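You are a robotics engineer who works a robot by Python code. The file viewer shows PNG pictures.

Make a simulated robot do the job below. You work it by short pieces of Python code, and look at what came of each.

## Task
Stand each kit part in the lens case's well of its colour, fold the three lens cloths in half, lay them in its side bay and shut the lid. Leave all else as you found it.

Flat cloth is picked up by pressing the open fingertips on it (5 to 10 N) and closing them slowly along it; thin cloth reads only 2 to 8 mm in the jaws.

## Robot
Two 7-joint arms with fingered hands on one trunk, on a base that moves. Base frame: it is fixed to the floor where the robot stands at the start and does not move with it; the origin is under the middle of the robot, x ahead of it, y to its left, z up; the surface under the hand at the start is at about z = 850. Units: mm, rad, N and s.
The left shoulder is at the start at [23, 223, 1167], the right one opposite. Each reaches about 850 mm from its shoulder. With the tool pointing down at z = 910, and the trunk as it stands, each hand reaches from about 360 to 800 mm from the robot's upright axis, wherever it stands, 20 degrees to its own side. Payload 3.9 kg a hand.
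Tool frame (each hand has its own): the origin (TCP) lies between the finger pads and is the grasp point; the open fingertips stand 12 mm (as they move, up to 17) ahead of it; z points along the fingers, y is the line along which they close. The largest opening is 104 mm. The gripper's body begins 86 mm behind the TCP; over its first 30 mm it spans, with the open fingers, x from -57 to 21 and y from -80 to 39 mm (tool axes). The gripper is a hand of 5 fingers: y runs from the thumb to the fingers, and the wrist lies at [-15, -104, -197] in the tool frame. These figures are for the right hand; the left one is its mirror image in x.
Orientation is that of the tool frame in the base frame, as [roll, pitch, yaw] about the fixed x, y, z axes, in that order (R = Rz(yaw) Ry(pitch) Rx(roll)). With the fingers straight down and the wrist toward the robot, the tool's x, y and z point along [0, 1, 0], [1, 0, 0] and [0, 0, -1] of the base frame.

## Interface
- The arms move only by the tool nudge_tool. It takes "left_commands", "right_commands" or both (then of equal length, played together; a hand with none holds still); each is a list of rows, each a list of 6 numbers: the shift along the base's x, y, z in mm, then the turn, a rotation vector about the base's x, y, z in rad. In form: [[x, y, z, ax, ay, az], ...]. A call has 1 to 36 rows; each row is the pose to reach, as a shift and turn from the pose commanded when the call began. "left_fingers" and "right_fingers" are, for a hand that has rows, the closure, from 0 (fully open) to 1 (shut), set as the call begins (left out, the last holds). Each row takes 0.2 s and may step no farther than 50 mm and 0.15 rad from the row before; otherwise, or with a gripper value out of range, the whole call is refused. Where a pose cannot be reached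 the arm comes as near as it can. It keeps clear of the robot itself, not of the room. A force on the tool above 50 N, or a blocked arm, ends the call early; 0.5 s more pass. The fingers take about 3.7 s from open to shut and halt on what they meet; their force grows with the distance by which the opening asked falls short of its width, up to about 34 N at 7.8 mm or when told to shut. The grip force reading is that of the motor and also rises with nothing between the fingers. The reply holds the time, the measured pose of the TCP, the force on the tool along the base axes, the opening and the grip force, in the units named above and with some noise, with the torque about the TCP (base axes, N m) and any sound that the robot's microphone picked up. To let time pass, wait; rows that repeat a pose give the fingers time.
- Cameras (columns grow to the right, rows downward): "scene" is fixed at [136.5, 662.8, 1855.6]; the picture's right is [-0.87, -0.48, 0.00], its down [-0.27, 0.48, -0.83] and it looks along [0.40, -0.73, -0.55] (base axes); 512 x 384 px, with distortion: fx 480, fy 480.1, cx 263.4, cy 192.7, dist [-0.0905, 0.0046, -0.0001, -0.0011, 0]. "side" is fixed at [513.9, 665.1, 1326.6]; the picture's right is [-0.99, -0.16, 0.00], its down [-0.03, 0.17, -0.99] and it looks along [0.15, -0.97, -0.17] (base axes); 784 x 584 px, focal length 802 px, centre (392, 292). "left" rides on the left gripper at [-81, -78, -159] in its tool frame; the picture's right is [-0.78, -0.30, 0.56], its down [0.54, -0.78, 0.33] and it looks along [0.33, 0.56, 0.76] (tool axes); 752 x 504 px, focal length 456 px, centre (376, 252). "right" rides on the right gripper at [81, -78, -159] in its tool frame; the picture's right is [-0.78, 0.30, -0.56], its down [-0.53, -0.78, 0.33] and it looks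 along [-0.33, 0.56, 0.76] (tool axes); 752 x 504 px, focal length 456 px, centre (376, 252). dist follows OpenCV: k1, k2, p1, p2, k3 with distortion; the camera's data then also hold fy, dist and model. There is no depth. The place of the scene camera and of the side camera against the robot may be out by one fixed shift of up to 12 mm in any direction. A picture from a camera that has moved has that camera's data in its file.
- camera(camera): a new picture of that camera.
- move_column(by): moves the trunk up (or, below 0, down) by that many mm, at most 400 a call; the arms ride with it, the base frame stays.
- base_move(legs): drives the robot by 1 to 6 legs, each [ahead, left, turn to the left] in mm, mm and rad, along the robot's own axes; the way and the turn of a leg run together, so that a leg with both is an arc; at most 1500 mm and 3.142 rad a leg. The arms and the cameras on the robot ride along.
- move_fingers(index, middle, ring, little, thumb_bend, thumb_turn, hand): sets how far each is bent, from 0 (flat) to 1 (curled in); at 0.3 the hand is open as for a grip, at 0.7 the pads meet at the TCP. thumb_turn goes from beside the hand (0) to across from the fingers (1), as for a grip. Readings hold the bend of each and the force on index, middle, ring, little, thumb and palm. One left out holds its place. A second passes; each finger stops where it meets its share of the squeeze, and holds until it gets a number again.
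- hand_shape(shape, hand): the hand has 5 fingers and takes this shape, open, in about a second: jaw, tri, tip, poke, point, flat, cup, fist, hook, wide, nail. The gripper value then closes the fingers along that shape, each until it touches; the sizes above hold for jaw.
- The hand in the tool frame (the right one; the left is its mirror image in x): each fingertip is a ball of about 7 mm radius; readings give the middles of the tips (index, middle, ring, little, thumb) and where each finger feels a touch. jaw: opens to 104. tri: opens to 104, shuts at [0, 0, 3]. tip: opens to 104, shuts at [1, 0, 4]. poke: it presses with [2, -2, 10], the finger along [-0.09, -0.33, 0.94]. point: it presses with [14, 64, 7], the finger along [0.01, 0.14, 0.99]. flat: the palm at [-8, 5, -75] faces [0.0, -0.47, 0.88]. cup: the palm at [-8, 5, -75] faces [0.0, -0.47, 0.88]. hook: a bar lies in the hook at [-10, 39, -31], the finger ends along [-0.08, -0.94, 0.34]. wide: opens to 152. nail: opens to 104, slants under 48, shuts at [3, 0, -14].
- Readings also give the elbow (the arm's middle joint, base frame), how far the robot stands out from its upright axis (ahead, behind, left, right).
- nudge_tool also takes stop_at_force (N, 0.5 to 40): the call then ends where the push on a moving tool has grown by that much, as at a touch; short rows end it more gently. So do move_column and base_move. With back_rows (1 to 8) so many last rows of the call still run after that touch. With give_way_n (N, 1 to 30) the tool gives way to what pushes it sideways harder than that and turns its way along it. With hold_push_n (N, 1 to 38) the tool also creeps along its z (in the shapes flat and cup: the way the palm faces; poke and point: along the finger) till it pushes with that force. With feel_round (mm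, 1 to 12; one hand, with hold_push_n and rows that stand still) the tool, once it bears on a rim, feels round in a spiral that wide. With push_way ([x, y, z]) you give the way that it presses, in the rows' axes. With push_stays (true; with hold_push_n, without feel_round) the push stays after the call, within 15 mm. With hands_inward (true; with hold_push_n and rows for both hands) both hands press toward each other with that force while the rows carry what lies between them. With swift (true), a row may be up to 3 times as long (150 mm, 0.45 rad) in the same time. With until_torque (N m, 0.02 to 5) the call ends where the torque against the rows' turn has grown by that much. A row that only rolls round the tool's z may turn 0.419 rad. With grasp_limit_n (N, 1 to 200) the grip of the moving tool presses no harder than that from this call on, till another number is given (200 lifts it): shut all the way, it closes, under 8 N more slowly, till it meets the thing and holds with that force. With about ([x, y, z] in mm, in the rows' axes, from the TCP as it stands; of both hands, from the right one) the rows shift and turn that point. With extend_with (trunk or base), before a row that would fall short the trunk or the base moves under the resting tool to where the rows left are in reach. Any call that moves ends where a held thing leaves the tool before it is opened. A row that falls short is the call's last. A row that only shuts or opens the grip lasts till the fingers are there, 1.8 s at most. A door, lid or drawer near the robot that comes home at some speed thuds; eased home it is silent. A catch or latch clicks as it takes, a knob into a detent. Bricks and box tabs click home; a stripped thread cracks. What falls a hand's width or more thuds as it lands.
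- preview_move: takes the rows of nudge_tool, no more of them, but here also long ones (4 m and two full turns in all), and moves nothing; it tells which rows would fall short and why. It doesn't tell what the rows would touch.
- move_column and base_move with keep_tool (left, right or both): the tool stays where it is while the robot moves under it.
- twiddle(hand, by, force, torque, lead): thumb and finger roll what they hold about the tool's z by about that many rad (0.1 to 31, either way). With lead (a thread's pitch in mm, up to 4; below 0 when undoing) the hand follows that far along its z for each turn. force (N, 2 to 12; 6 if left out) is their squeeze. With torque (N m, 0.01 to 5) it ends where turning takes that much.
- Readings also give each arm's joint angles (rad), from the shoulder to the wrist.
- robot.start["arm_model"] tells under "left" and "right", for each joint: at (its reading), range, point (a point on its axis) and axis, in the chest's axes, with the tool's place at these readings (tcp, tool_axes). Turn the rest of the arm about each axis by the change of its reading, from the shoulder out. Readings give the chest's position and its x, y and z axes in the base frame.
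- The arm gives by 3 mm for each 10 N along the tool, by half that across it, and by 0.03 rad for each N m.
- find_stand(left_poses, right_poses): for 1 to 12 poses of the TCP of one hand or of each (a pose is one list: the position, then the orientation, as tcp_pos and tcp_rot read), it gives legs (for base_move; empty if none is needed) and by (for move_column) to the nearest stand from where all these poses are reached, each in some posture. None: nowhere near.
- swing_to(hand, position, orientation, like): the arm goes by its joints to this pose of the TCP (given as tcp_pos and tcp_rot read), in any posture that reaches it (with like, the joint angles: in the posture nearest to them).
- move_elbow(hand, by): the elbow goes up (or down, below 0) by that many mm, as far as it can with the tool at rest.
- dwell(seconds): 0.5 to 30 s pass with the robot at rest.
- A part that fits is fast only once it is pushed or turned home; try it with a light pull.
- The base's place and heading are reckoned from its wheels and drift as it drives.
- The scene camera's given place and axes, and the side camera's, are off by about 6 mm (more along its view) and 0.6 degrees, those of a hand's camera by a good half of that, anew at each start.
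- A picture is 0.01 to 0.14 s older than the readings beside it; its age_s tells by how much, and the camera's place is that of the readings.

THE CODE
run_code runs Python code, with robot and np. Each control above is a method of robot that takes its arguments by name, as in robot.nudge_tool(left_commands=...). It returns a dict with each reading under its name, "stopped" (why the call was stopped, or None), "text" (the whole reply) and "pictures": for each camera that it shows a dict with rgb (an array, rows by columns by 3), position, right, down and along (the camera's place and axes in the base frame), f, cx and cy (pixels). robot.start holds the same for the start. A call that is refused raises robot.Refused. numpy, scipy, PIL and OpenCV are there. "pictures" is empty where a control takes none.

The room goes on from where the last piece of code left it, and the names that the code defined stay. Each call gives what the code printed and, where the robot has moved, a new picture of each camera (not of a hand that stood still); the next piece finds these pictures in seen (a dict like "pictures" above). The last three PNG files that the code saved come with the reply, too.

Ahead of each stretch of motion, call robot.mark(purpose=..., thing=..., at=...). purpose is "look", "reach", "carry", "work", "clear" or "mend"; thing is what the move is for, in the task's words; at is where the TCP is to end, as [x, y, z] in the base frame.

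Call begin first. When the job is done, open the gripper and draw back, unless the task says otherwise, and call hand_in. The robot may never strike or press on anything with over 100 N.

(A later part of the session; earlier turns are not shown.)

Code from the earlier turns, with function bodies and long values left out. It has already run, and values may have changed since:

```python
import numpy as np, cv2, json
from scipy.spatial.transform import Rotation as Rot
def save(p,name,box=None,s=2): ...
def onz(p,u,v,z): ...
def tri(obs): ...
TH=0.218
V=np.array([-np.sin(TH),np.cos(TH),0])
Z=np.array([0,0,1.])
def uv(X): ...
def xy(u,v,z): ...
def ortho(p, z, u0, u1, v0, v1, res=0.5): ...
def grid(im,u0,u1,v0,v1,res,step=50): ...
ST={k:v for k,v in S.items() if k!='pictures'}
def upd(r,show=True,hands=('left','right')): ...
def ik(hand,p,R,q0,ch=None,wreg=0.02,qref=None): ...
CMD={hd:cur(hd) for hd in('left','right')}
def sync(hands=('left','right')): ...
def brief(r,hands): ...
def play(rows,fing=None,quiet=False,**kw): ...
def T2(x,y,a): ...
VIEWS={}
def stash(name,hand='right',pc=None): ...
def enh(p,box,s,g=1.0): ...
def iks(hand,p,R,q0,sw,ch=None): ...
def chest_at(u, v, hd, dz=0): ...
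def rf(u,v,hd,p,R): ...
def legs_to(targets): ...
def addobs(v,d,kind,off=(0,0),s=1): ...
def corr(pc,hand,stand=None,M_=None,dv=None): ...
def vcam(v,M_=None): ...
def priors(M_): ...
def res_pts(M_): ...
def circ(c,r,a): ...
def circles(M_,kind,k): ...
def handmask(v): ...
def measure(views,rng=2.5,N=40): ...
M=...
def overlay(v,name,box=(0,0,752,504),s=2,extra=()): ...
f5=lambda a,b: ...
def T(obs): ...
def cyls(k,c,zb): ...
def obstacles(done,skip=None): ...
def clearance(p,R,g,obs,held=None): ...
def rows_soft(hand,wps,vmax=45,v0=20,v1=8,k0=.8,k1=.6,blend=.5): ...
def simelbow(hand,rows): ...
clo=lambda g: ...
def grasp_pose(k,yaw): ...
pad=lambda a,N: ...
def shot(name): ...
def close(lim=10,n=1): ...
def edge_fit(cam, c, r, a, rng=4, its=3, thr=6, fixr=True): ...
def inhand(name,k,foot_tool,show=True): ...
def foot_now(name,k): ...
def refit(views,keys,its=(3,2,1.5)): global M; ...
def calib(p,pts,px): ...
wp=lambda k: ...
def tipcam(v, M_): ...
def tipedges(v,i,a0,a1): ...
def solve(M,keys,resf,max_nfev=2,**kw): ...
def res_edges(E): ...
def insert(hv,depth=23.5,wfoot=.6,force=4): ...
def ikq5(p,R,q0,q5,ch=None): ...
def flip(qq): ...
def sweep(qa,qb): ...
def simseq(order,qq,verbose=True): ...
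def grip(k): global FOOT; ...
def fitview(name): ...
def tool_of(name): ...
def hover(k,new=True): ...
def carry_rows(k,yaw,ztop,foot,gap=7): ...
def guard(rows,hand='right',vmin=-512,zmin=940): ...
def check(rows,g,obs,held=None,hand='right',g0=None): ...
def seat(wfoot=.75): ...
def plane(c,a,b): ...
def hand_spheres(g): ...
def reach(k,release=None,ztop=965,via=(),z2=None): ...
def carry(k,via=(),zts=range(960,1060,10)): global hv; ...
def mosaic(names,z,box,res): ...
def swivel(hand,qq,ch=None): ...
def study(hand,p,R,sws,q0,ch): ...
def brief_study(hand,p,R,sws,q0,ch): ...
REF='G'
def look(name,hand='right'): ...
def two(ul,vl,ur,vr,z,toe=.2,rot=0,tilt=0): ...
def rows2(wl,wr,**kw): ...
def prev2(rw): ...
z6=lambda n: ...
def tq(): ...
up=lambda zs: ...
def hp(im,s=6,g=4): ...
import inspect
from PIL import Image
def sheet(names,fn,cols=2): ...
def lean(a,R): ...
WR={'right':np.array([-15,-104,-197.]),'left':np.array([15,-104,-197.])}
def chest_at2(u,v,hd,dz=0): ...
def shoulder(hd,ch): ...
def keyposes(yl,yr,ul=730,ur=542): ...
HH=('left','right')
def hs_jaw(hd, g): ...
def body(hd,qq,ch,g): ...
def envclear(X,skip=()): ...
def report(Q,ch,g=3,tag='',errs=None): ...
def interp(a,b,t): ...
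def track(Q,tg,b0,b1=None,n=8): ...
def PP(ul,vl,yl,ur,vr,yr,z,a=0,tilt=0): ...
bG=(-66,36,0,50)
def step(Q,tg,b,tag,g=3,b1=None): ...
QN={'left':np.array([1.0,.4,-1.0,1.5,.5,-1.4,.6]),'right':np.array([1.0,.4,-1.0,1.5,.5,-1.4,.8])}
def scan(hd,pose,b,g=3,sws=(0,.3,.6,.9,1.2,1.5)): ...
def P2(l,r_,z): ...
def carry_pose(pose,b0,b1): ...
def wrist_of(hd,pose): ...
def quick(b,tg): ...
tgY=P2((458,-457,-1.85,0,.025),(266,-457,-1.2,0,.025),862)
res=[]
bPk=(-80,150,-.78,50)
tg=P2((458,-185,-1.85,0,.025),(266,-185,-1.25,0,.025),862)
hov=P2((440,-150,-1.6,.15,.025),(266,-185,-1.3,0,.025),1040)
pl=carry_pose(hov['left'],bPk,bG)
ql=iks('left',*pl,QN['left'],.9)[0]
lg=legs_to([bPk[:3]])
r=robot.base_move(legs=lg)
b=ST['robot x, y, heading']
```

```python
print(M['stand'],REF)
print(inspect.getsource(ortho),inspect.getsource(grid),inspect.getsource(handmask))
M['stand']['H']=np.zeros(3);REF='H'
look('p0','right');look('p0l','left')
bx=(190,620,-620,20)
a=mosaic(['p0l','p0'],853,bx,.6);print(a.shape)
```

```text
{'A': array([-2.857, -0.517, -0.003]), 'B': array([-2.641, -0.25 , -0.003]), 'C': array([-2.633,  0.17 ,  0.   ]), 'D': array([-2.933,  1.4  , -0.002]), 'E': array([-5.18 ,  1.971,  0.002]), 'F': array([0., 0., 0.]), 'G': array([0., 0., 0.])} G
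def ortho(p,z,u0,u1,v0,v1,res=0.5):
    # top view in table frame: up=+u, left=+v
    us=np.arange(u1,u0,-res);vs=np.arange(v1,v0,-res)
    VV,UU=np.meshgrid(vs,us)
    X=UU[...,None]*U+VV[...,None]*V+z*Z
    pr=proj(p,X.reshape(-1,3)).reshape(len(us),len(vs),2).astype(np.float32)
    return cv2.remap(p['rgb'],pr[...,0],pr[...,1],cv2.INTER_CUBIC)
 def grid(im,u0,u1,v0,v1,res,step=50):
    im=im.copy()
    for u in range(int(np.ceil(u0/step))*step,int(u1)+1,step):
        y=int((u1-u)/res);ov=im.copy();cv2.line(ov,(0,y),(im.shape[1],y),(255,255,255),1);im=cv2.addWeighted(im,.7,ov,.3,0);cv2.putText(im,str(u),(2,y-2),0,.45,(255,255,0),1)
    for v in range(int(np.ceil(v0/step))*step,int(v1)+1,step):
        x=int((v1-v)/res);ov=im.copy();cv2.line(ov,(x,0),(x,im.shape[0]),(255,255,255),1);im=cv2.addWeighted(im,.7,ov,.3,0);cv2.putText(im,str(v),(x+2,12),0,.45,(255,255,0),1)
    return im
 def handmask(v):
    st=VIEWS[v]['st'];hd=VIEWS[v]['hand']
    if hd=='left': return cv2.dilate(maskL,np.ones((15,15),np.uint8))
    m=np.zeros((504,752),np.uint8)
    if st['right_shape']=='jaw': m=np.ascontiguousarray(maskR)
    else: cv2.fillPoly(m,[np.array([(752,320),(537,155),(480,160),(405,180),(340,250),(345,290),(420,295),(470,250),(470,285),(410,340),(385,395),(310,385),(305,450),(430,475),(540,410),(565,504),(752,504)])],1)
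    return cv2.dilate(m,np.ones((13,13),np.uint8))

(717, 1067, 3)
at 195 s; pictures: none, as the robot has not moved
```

```python
bx=(190,620,-620,20)
Image.fromarray(grid(mosaic(['p0l','p0'],853,bx,.6),*bx,.6)).save('m1.png')
Image.fromarray(grid(mosaic(['p0','p0l'],853,bx,.6),*bx,.6)).save('m2.png')
Image.fromarray(grid(mosaic(['r0','r5'],853,bx,.6),*bx,.6)).save('m3.png')
cl,cr=vcam('p0l'),vcam('p0')
for nm,c_,px in (('pinkFR',cl,(433,271)),('pinkFR',cr,(331,55)),('pinkNR',cl,(701,109)),('pinkNR',cr,(373,334)),('yelFL',cl,(422,260)),('yelFL',cr,(348,57)),('yelNL',cl,(671,98)),('yelNL',cr,(399,324)),('yelFR',cl,(373,132)),('yelFR',cr,(516,109))):
    print(nm,uv(onz(c_,*px,853)).round(1))
c0=vcam('r0')
for nm,px in (('pinkFR',(150,226)),('pinkNR',(33,485)),('yelFL',(170,228)),('yelNL',(69,481)),('yelFR',(359,296))): print('old',nm,uv(onz(c0,*px,853)).round(1))
```

```text
pinkFR [ 484.9 -309.6  853. ]
pinkFR [ 484.1 -311.9  853. ]
pinkNR [ 236.5 -300.   853. ]
pinkNR [ 233.3 -303.3  853. ]
yelFL [ 491.5 -329.2  853. ]
yelFL [ 488.1 -330.6  853. ]
yelNL [ 242.7 -326.2  853. ]
yelNL [ 238.7 -329.1  853. ]
yelFR [ 493.4 -572.7  853. ]
yelFR [ 490.5 -578.1  853. ]
old pinkFR [ 478.5 -310.4  853. ]
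old pinkNR [ 227.8 -303.2  853. ]
old yelFL [ 484.4 -329.6  853. ]
old yelNL [ 233.4 -327.   853. ]
old yelFR [ 485.8 -577.9  853. ]
at 195 s; pictures: m1.png, m2.png, m3.png
```

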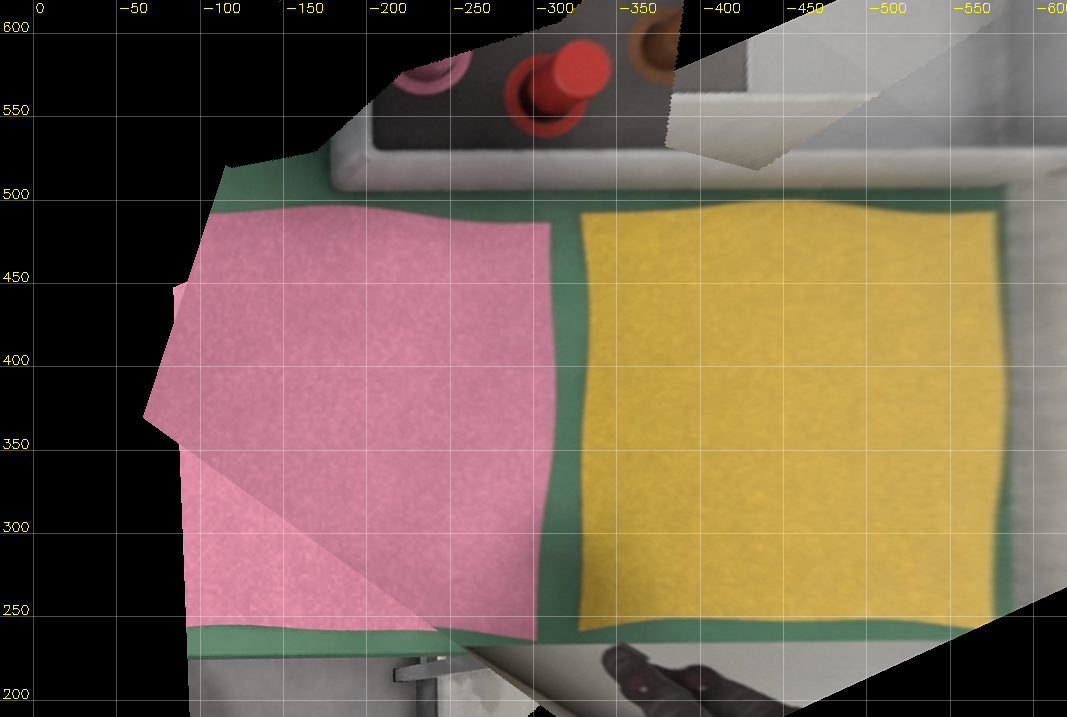

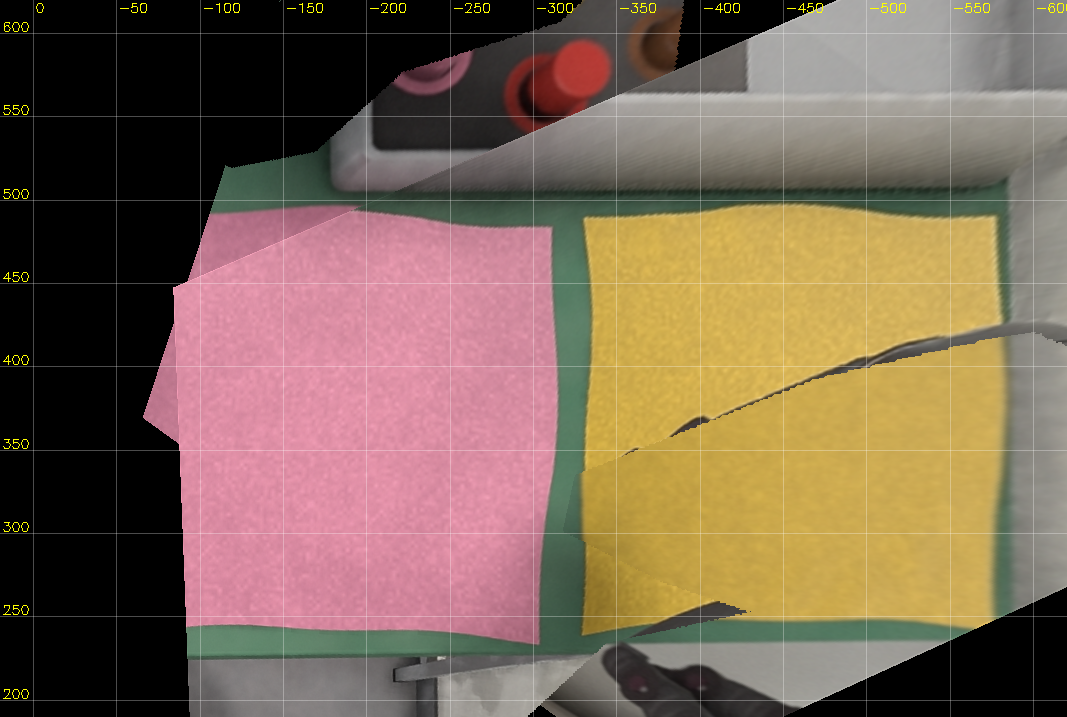

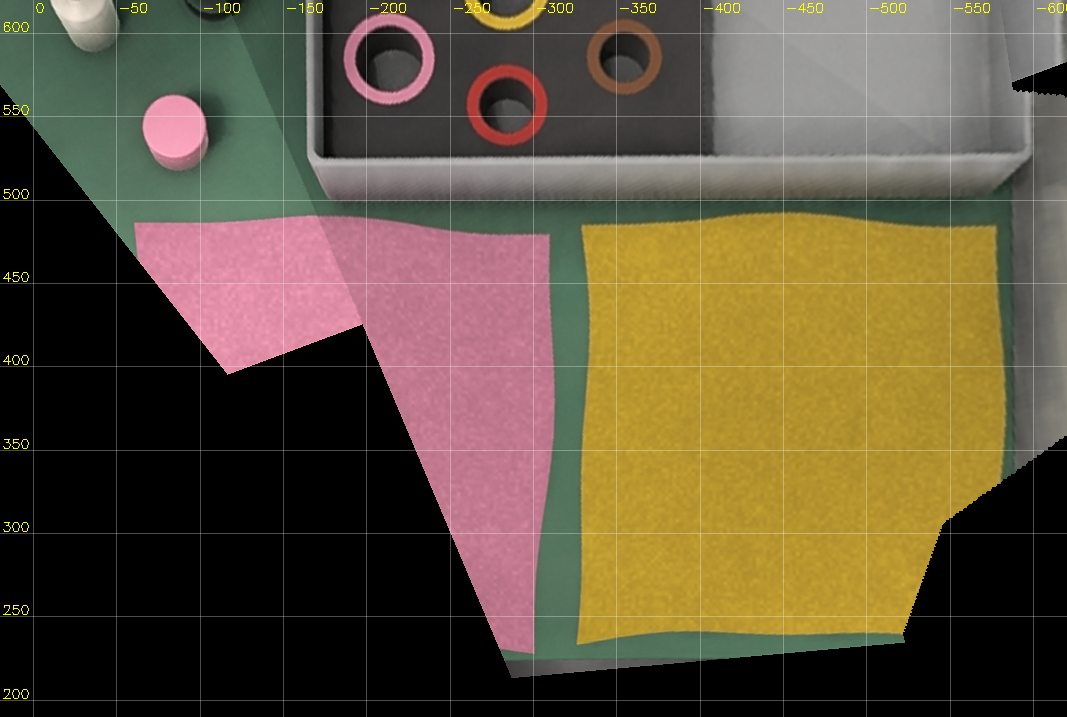

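```python
def bnow(dz=None):
    b=ST['robot x, y, heading'];x=uv([b[0],b[1],0]);return (x[0],x[1],b[2]-TH,ST['chest position'][2]-1167)
def Qnow(): return {hd:np.array(ST[hd+'_joint angles']) for hd in HH}
def simrows(rw,g=3,every=3):
    Q=Qnow();N=len(rw[list(rw)[0]])
    for i in range(N):
        E={hd:0 for hd in HH}
        for hd in rw:
            p0,Rc=CMD[hd];Q[hd],e1,e2=ik(hd,p0+rw[hd][i,:3],Rot.from_rotvec(rw[hd][i,3:]).as_matrix()@Rc,Q[hd]);E[hd]=e1+100*e2
        if (N-1-i)%every==0: report(Q,None,g,f'row{i+1}',E)
    print(robot.preview_move(**{hd+'_commands':rw[hd].tolist() for hd in rw})['text'])
tg=P2((457,-190,-1.84,0,.025),(268,-182,-1.31,0,.02),868)
def above(p,dz): return (p[0]+Z*dz,p[1])
rw=rows2([above(tg['left'],55),tg['left']],[above(tg['right'],45),tg['right']])
simrows(rw,104)
```

```text
row2 self 89 (36,36)
      l [ 1.04  0.52 -0.73  1.34  1.25 -1.23 -0.43] sw0.87 el [ 375.  232. 1079.] hand 99near#8 arm 153table#4 err 0
      r [ 1.04  0.39 -1.16  1.92  0.49 -1.73  1.24] sw1.06 el [ -99. -290. 1062.] hand 221near#1 arm 135cab#4 err 0
row5 self 29 (36,36)
      l [ 1.06  0.35 -0.79  0.96  1.29 -1.2  -0.77] sw0.85 el [ 354.  179. 1073.] hand 28near#12 arm 147table#4 err 0
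      r [ 0.99  0.16 -1.21  1.7   0.3  -1.92  1.57] sw0.98 el [ -46. -241. 1040.] hand 207near#1 arm 184cab#4 err 0
row8 self 11 (36,36)
      l [ 1.03  0.31 -0.79  0.87  1.29 -1.14 -0.86] sw0.84 el [ 345.  172. 1063.] hand 13near#12 arm 137table#4 err 0
      r [ 0.93  0.11 -1.26  1.56  0.23 -1.88  1.67] sw0.96 el [ -41. -220. 1022.] hand 202near#2 arm 160table#0 err 0
every row is in reach
left fingertips at the last pose, as now bent (base frame): [[478.0, -144.0, 867.0], [495.0, -146.0, 866.0], [512.0, -147.0, 870.0], [526.0, -143.0, 888.0], [490.0, -27.0, 865.0]]
right fingertips at the last pose, as now bent (base frame): [[334.0, -169.0, 867.0], [318.0, -177.0, 866.0], [304.0, -184.0, 870.0], [289.0, -189.0, 889.0], [274.0, -66.0, 865.0]]
at 195 s; pictures: scene, side
```

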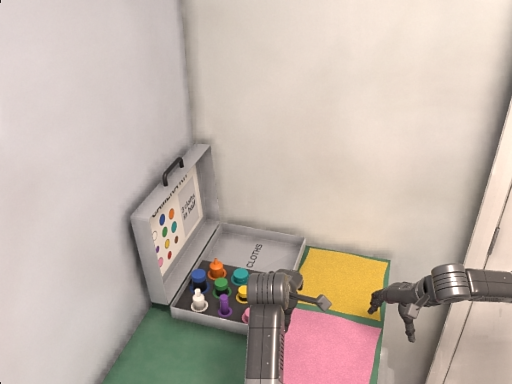

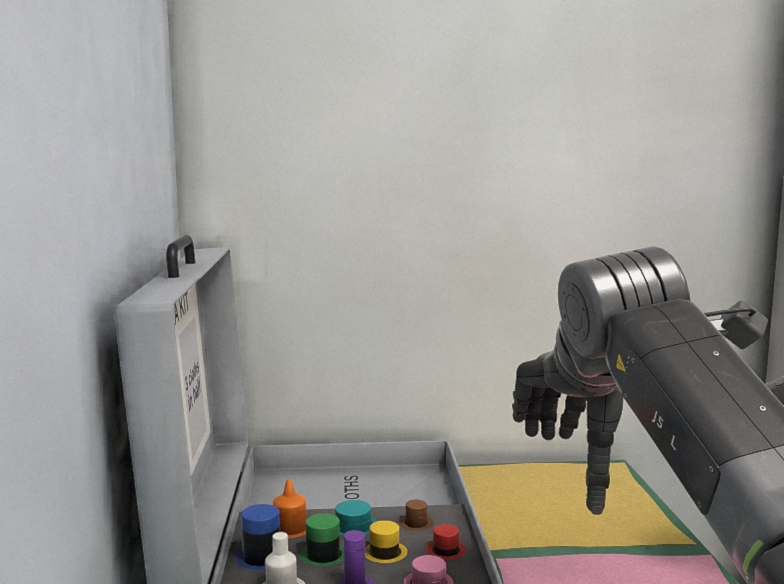

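```python
tg=P2((457,-190,-1.84,0,.018),(269,-182,-1.31,0,.015),868)
rw=rows2([above(tg['left'],55),tg['left']],[above(tg['right'],45),tg['right']])
robot.mark(purpose='reach',thing='pink lens cloth',at=xy(457,-190,862).tolist())
r=play(rw,{'left':0,'right':0})
if not r['stopped']:
    robot.mark(purpose='work',thing='pink lens cloth (pinch its middle line)',at=xy(457,-190,862).tolist())
    r=play({'left':z6(6),'right':z6(6)},hold_push_n=9);tq()
    print(ST['left_fingertips'],ST['right_fingertips'])
```

```text
[197.4] left uv[ 457.3 -189.9  867.8] err[ 0.2  0.2 -0.2] 0.003 F[-0.3, -0.3, -0.1] gap 98.7 gf 0.1 ff[0.0, 0.0, 0.0, 0.1, 0.1, 0.0] elbow[ 343.  171. 1064.] q[1.033, 0.309, -0.785, 0.869, 1.283, -1.155, -0.857]
[197.4] right uv[ 269.  -180.9  868. ] err[-0.2  1.1  0. ] 0.004 F[0.4, 0.3, -0.1] gap 103.8 gf 0.0 ff[0.0, 0.1, 0.0, 0.1, 0.1, 0.1] elbow[ -40. -218. 1022.] q[0.927, 0.099, -1.251, 1.559, 0.227, -1.885, 1.669]
    left joints allow a turn about the tool's z of: [0.349, -2.443] | right joints allow a turn about the tool's z of: [1.571, -3.665] | stops so far: 4
[199.1] left uv[ 456.5 -190.   860.3] err[-0.5 -0.1 -7.7] 0.007 F[-1.5, 2.0, 9.4] gap 97.5 gf 0.0 ff[0.1, 0.0, 0.0, 0.0, 0.4, 0.0] elbow[ 340.  168. 1061.] q[1.026, 0.297, -0.78, 0.84, 1.285, -1.136, -0.885]
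[199.1] right uv[ 269.4 -181.7  860.1] err[ 0.3  0.4 -7.9] 0.010 F[-0.6, 0.9, 9.5] gap 103.8 gf 0.1 ff[0.1, 0.0, 0.0, 0.0, 0.3, 0.0] elbow[ -42. -216. 1019.] q[0.915, 0.098, -1.258, 1.536, 0.211, -1.861, 1.672]
    left_mean force: [-0.76, 0.76, 5.42] | left_touch: [-, -, -, -, [-0.2, -59.8, 8.9]] | right_mean force: [0.0, 0.63, 5.56] | right_touch: [-, -, -, -, [0.2, -60.5, 8.5]] | left joints allow a turn about the tool's z of: [0.349, -2.269] | right joints allow a turn about the tool's z of: [1.745, -3.491] | stops so far: 4
left torque in tool [-0.2   0.11 -0.11] F [-1.6 -1.7 -9.4]
right torque in tool [-0.16 -0.15  0.13] F [-0.1 -0.8 -9.5]
[[-5.5, 58.1, 3.6], [11.5, 59.3, 4.1], [28.2, 59.2, 0.1], [42.1, 54.7, -17.3], [0.3, -60.2, 1.1]] [[5.6, 58.8, 2.4], [-10.7, 59.2, 4.8], [-27.2, 59.7, 0.0], [-43.1, 56.3, -19.4], [0.3, -59.9, 0.6]]
at 199 s; pictures: scene, right, left, side
```

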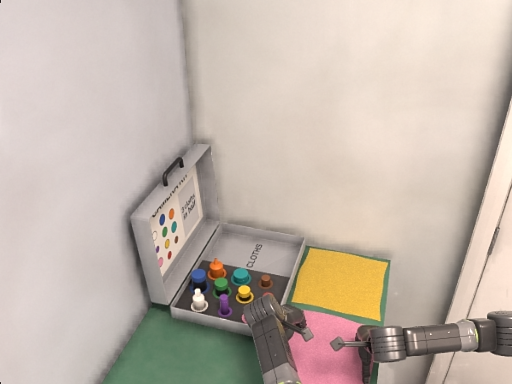

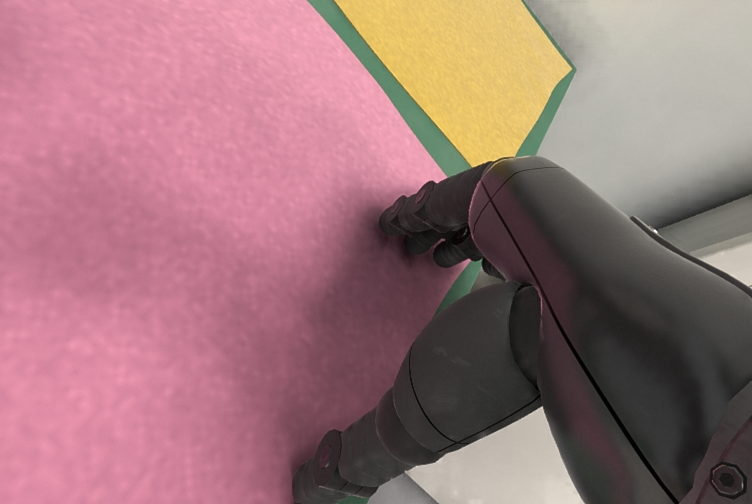

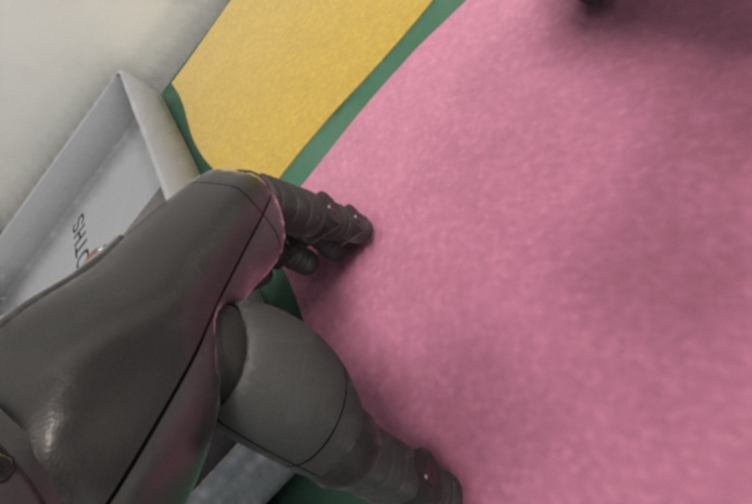

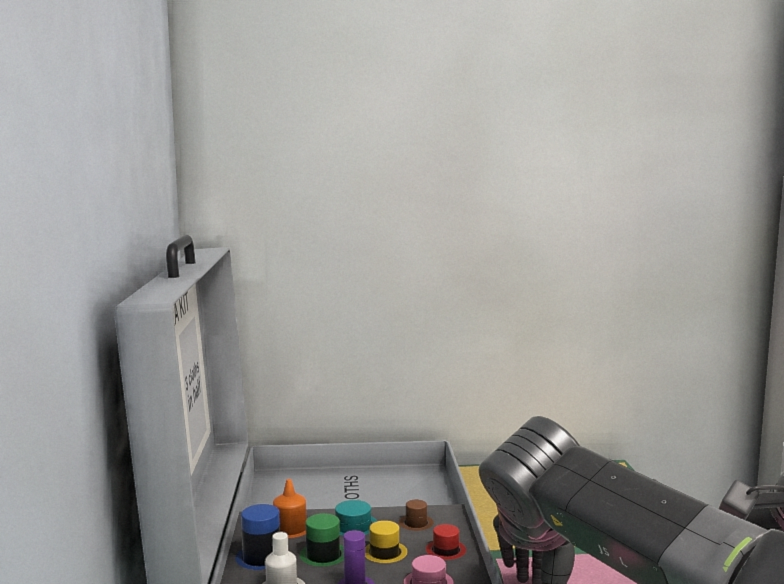

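```python
look('p1','right');look('p1l','left')
Image.fromarray(grid(mosaic(['p1l','p1'],853,bx,.6),*bx,.6)).save('m1.png')
save(seen['scene'],'s.png',(230,220,430,384),5)
```

```text
at 199 s; pictures: m1.png, s.png
```

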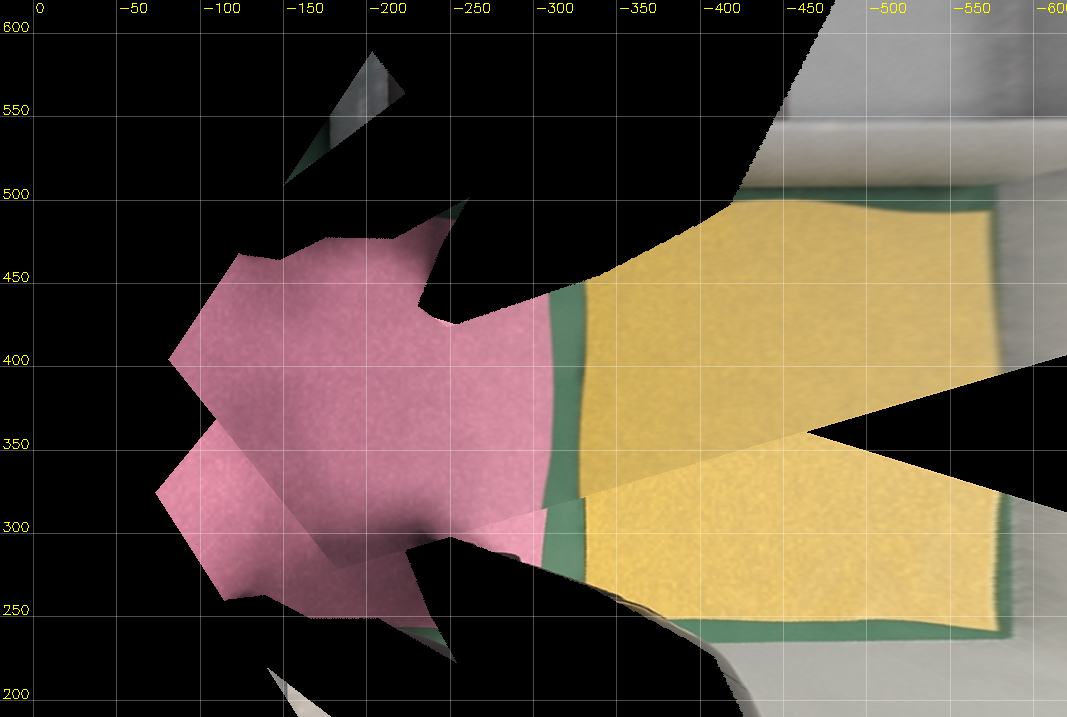

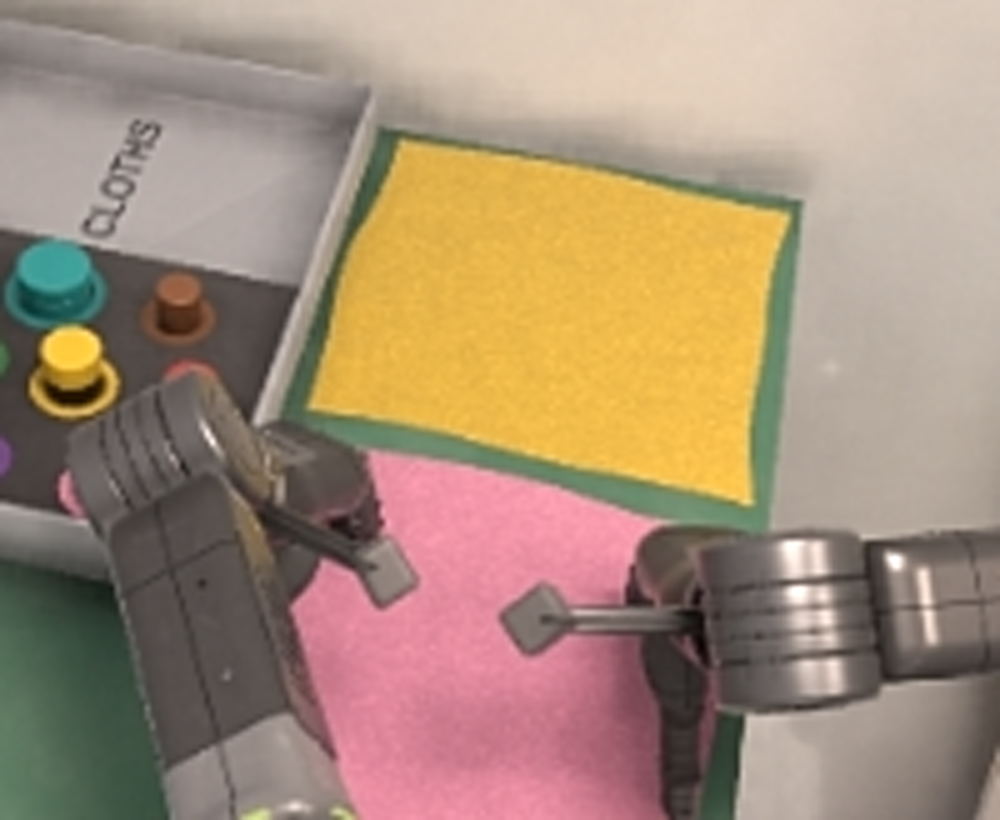

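```python
r=play({'left':z6(14),'right':z6(14)},{'left':clo(30),'right':clo(30)},hold_push_n=9);tq()
print(ST['left_fingertips'],ST['right_fingertips'])
```

```text
[201.6] left uv[ 457.7 -190.6  862.7] err[ 1.3 -0.3  2.4] 0.019 F[-1.3, -0.9, 3.1] gap 19.2 gf 30.2 ff[0.1, 0.1, 0.1, 0.0, 0.0, 0.1] elbow[ 341.  167. 1064.] q[1.035, 0.298, -0.789, 0.846, 1.274, -1.152, -0.867]
[201.6] right uv[ 270.3 -183.2  861.2] err[ 1.2 -1.3  1.1] 0.007 F[0.7, -0.2, 2.4] gap 30.0 gf 32.6 ff[0.0, 0.0, 0.0, 0.0, 0.1, 0.0] elbow[ -42. -216. 1019.] q[0.916, 0.098, -1.251, 1.538, 0.215, -1.864, 1.667]
    left_mean force: [-0.44, 8.73, 13.64] | right_mean force: [-0.87, 3.53, 8.05] | left joints allow a turn about the tool's z of: [0.349, -2.269] | right joints allow a turn about the tool's z of: [1.745, -3.491] | stops so far: 4 | stopped in row 3 (left hand): the held thing left the tool; the commanded pose is now the measured one
left torque in tool [-0.06  0.1  -0.03] F [-1.2  1.  -3.1]
right torque in tool [-0.16 -0.1   0.03] F [ 0.5  0.5 -2.4]
[[-1.4, 8.3, 2.1], [11.0, 15.5, 0.8], [27.9, 16.5, 0.0], [42.8, 17.0, -11.5], [0.7, -4.9, -1.7]] [[5.8, 12.6, 3.2], [-12.1, 28.1, 3.0], [-26.9, 23.4, -0.4], [-42.5, 23.7, -11.3], [1.8, -14.0, 1.1]]
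at 202 s; pictures: scene, right, left, side
```

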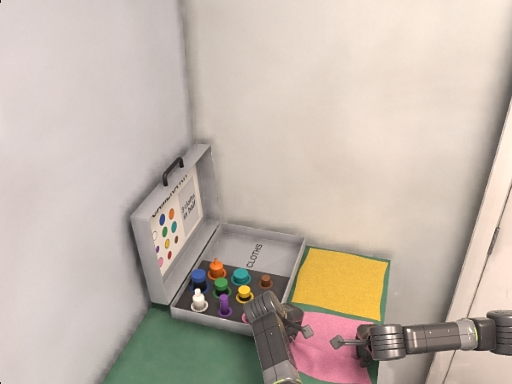

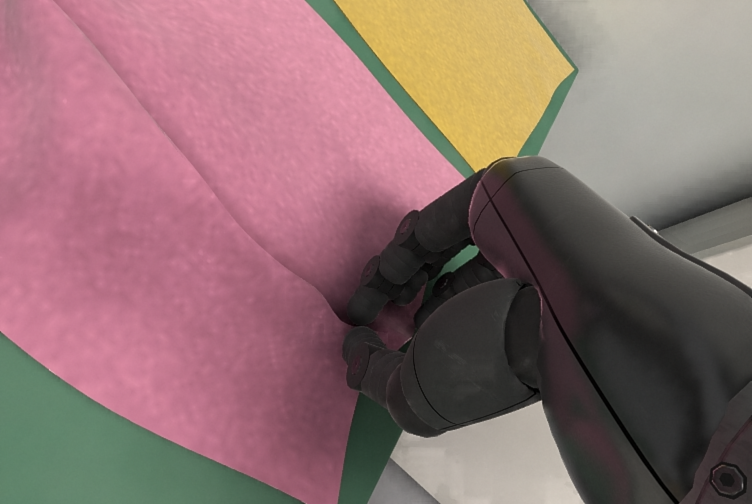

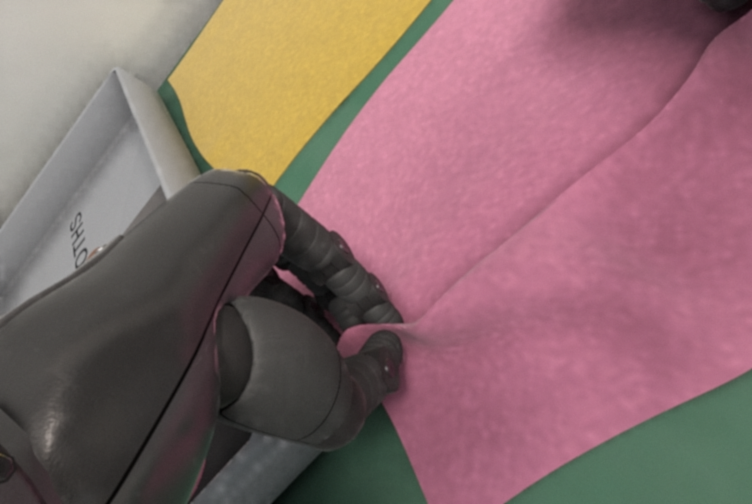

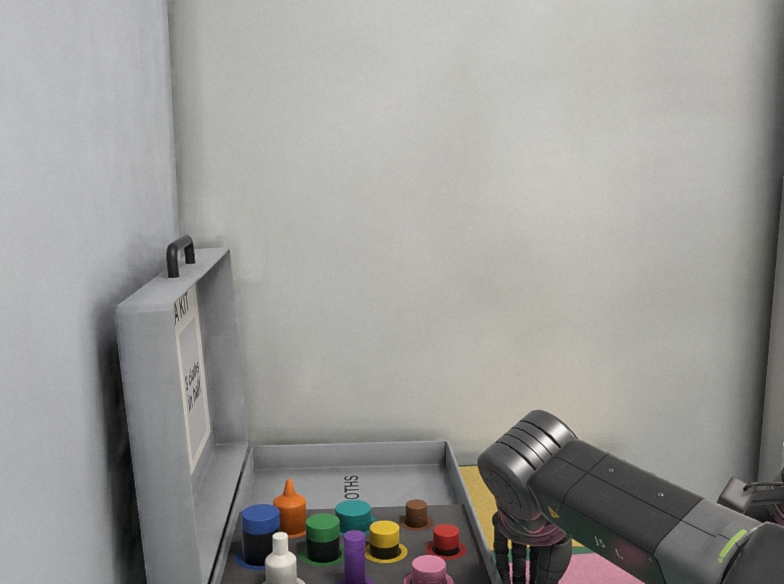

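```python
look('p2','right');look('p2l','left')
bx2=(200,520,-350,-30)
a=grid(ortho(vcam('p2l'),853,*bx2,.45),*bx2,.45);b_=grid(ortho(vcam('p2'),853,*bx2,.45),*bx2,.45)
Image.fromarray(np.hstack([a,b_])).save('m1.png')
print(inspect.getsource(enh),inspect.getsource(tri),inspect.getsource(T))
save(VIEWS['p2l']['pic'],'l.png',(230,220,530,430),4)
save(VIEWS['p2']['pic'],'r.png',(230,220,530,430),4)
```

```text
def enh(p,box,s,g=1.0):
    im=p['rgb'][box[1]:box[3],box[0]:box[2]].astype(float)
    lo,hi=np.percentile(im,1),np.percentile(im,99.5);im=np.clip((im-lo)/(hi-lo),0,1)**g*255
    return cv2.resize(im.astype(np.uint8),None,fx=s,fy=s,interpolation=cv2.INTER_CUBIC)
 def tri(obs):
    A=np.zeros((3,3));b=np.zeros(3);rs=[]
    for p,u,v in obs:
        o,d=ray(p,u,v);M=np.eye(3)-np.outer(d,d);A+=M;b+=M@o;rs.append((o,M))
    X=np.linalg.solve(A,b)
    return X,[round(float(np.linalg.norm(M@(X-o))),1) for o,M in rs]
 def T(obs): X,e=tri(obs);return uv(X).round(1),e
at 203 s; pictures: m1.png, l.png, r.png
```

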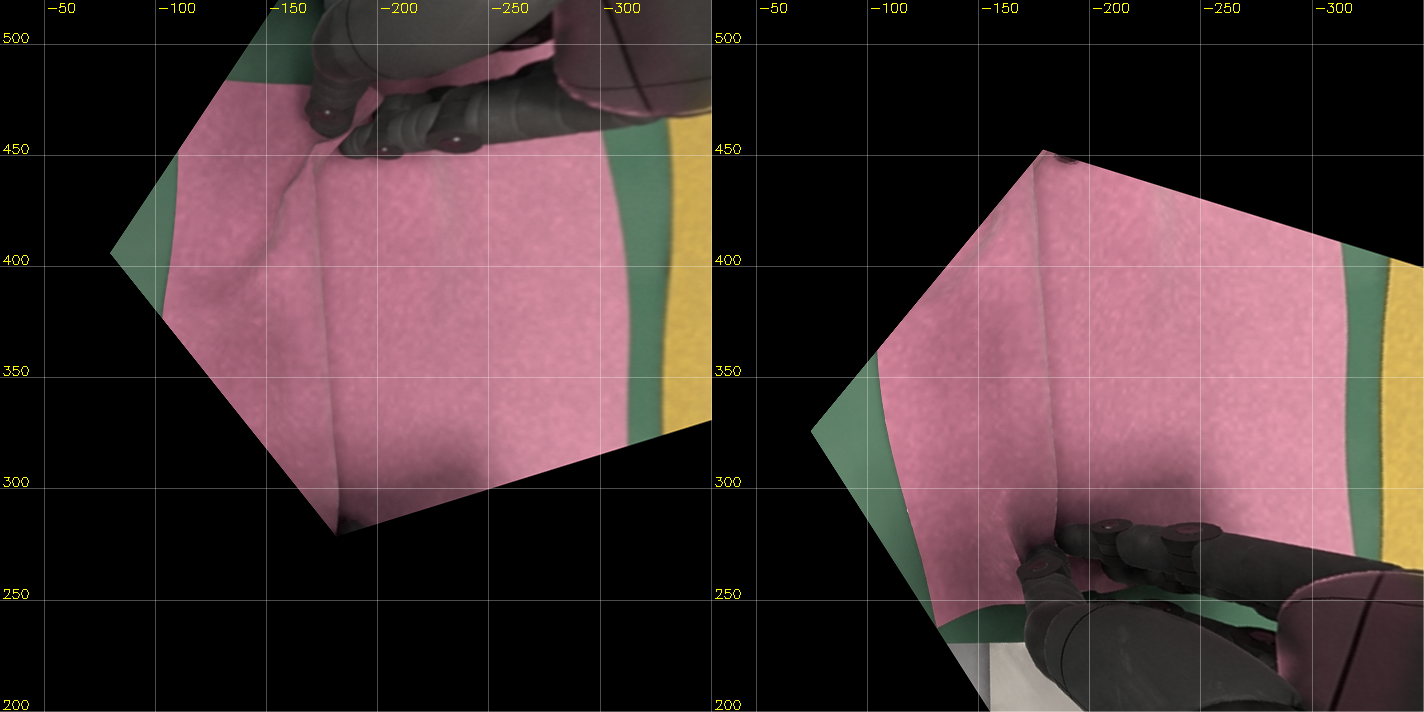

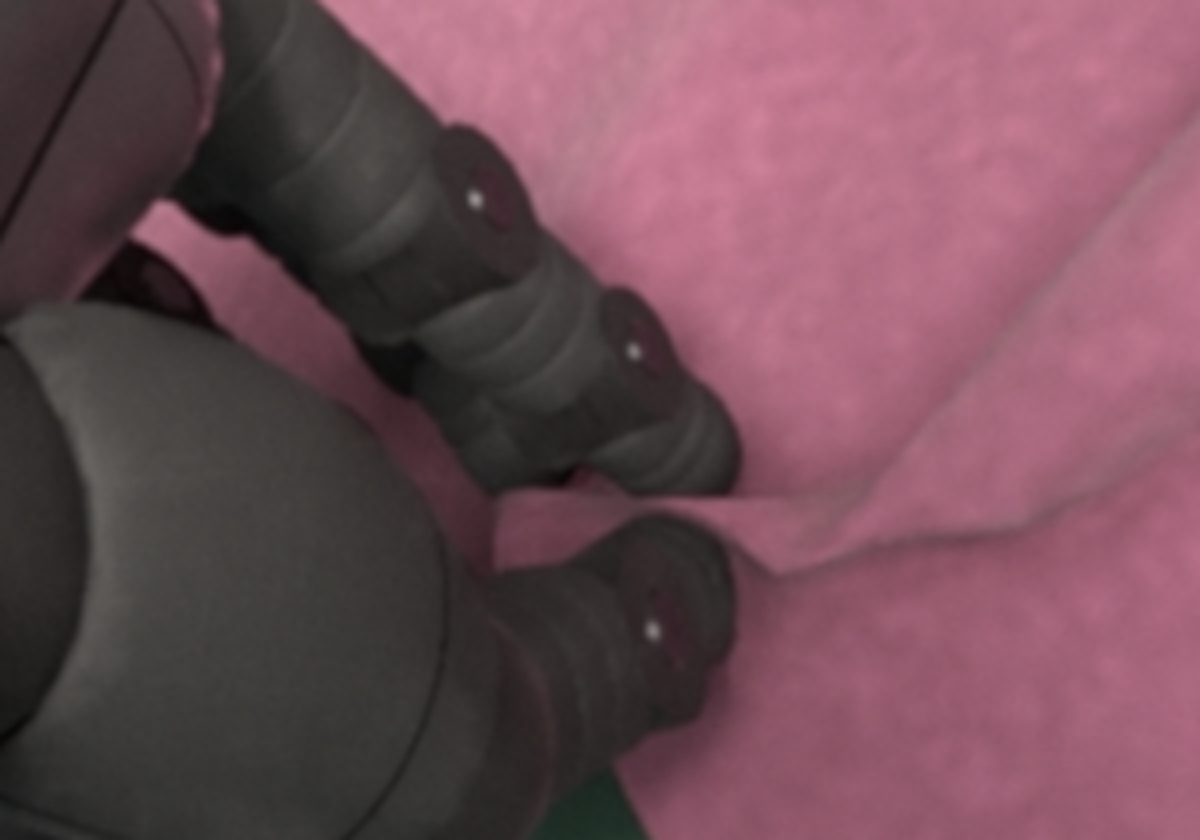

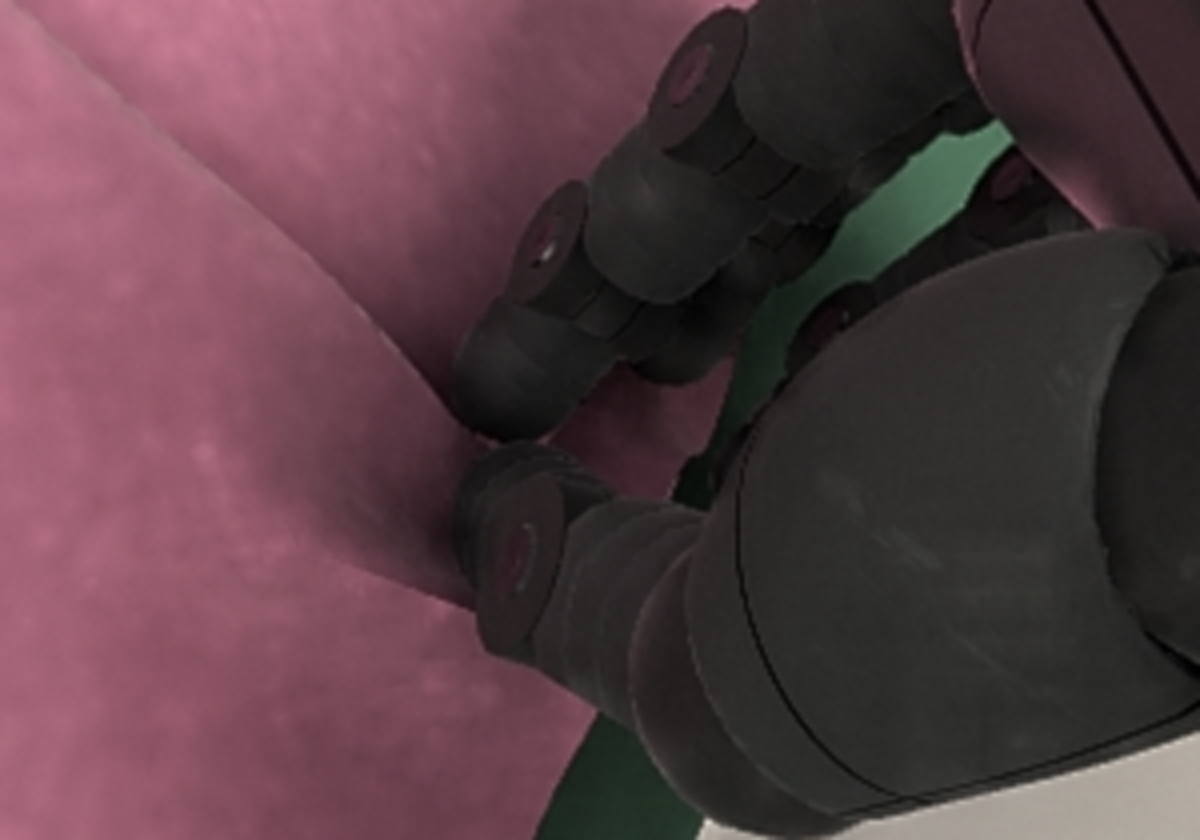

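```python
r=robot.camera(camera='right');print(r['text'])
upd(r,False)
look('p3','right');look('p3l','left')
im=np.hstack([enh(VIEWS['p3l']['pic'],(0,0,752,504),1),enh(VIEWS['p3']['pic'],(0,0,752,504),1)]);Image.fromarray(im).save('h.png')
def relief(p,box,s):
    im=p['rgb'][box[1]:box[3],box[0]:box[2]].astype(np.float32);g=cv2.GaussianBlur(im.sum(2),(0,0),1.2);bg=cv2.GaussianBlur(g,(0,0),25)
    o=np.clip(128+(g/bg-1)*500,0,255).astype(np.uint8);return cv2.resize(o,None,fx=s,fy=s,interpolation=cv2.INTER_CUBIC)
Image.fromarray(relief(VIEWS['p3']['pic'],(0,0,500,504),2)).save('r.png')
Image.fromarray(relief(VIEWS['p3l']['pic'],(252,0,752,504),2)).save('l.png')
```

```text
taken
at 203 s; pictures: h.png, r.png, l.png
```

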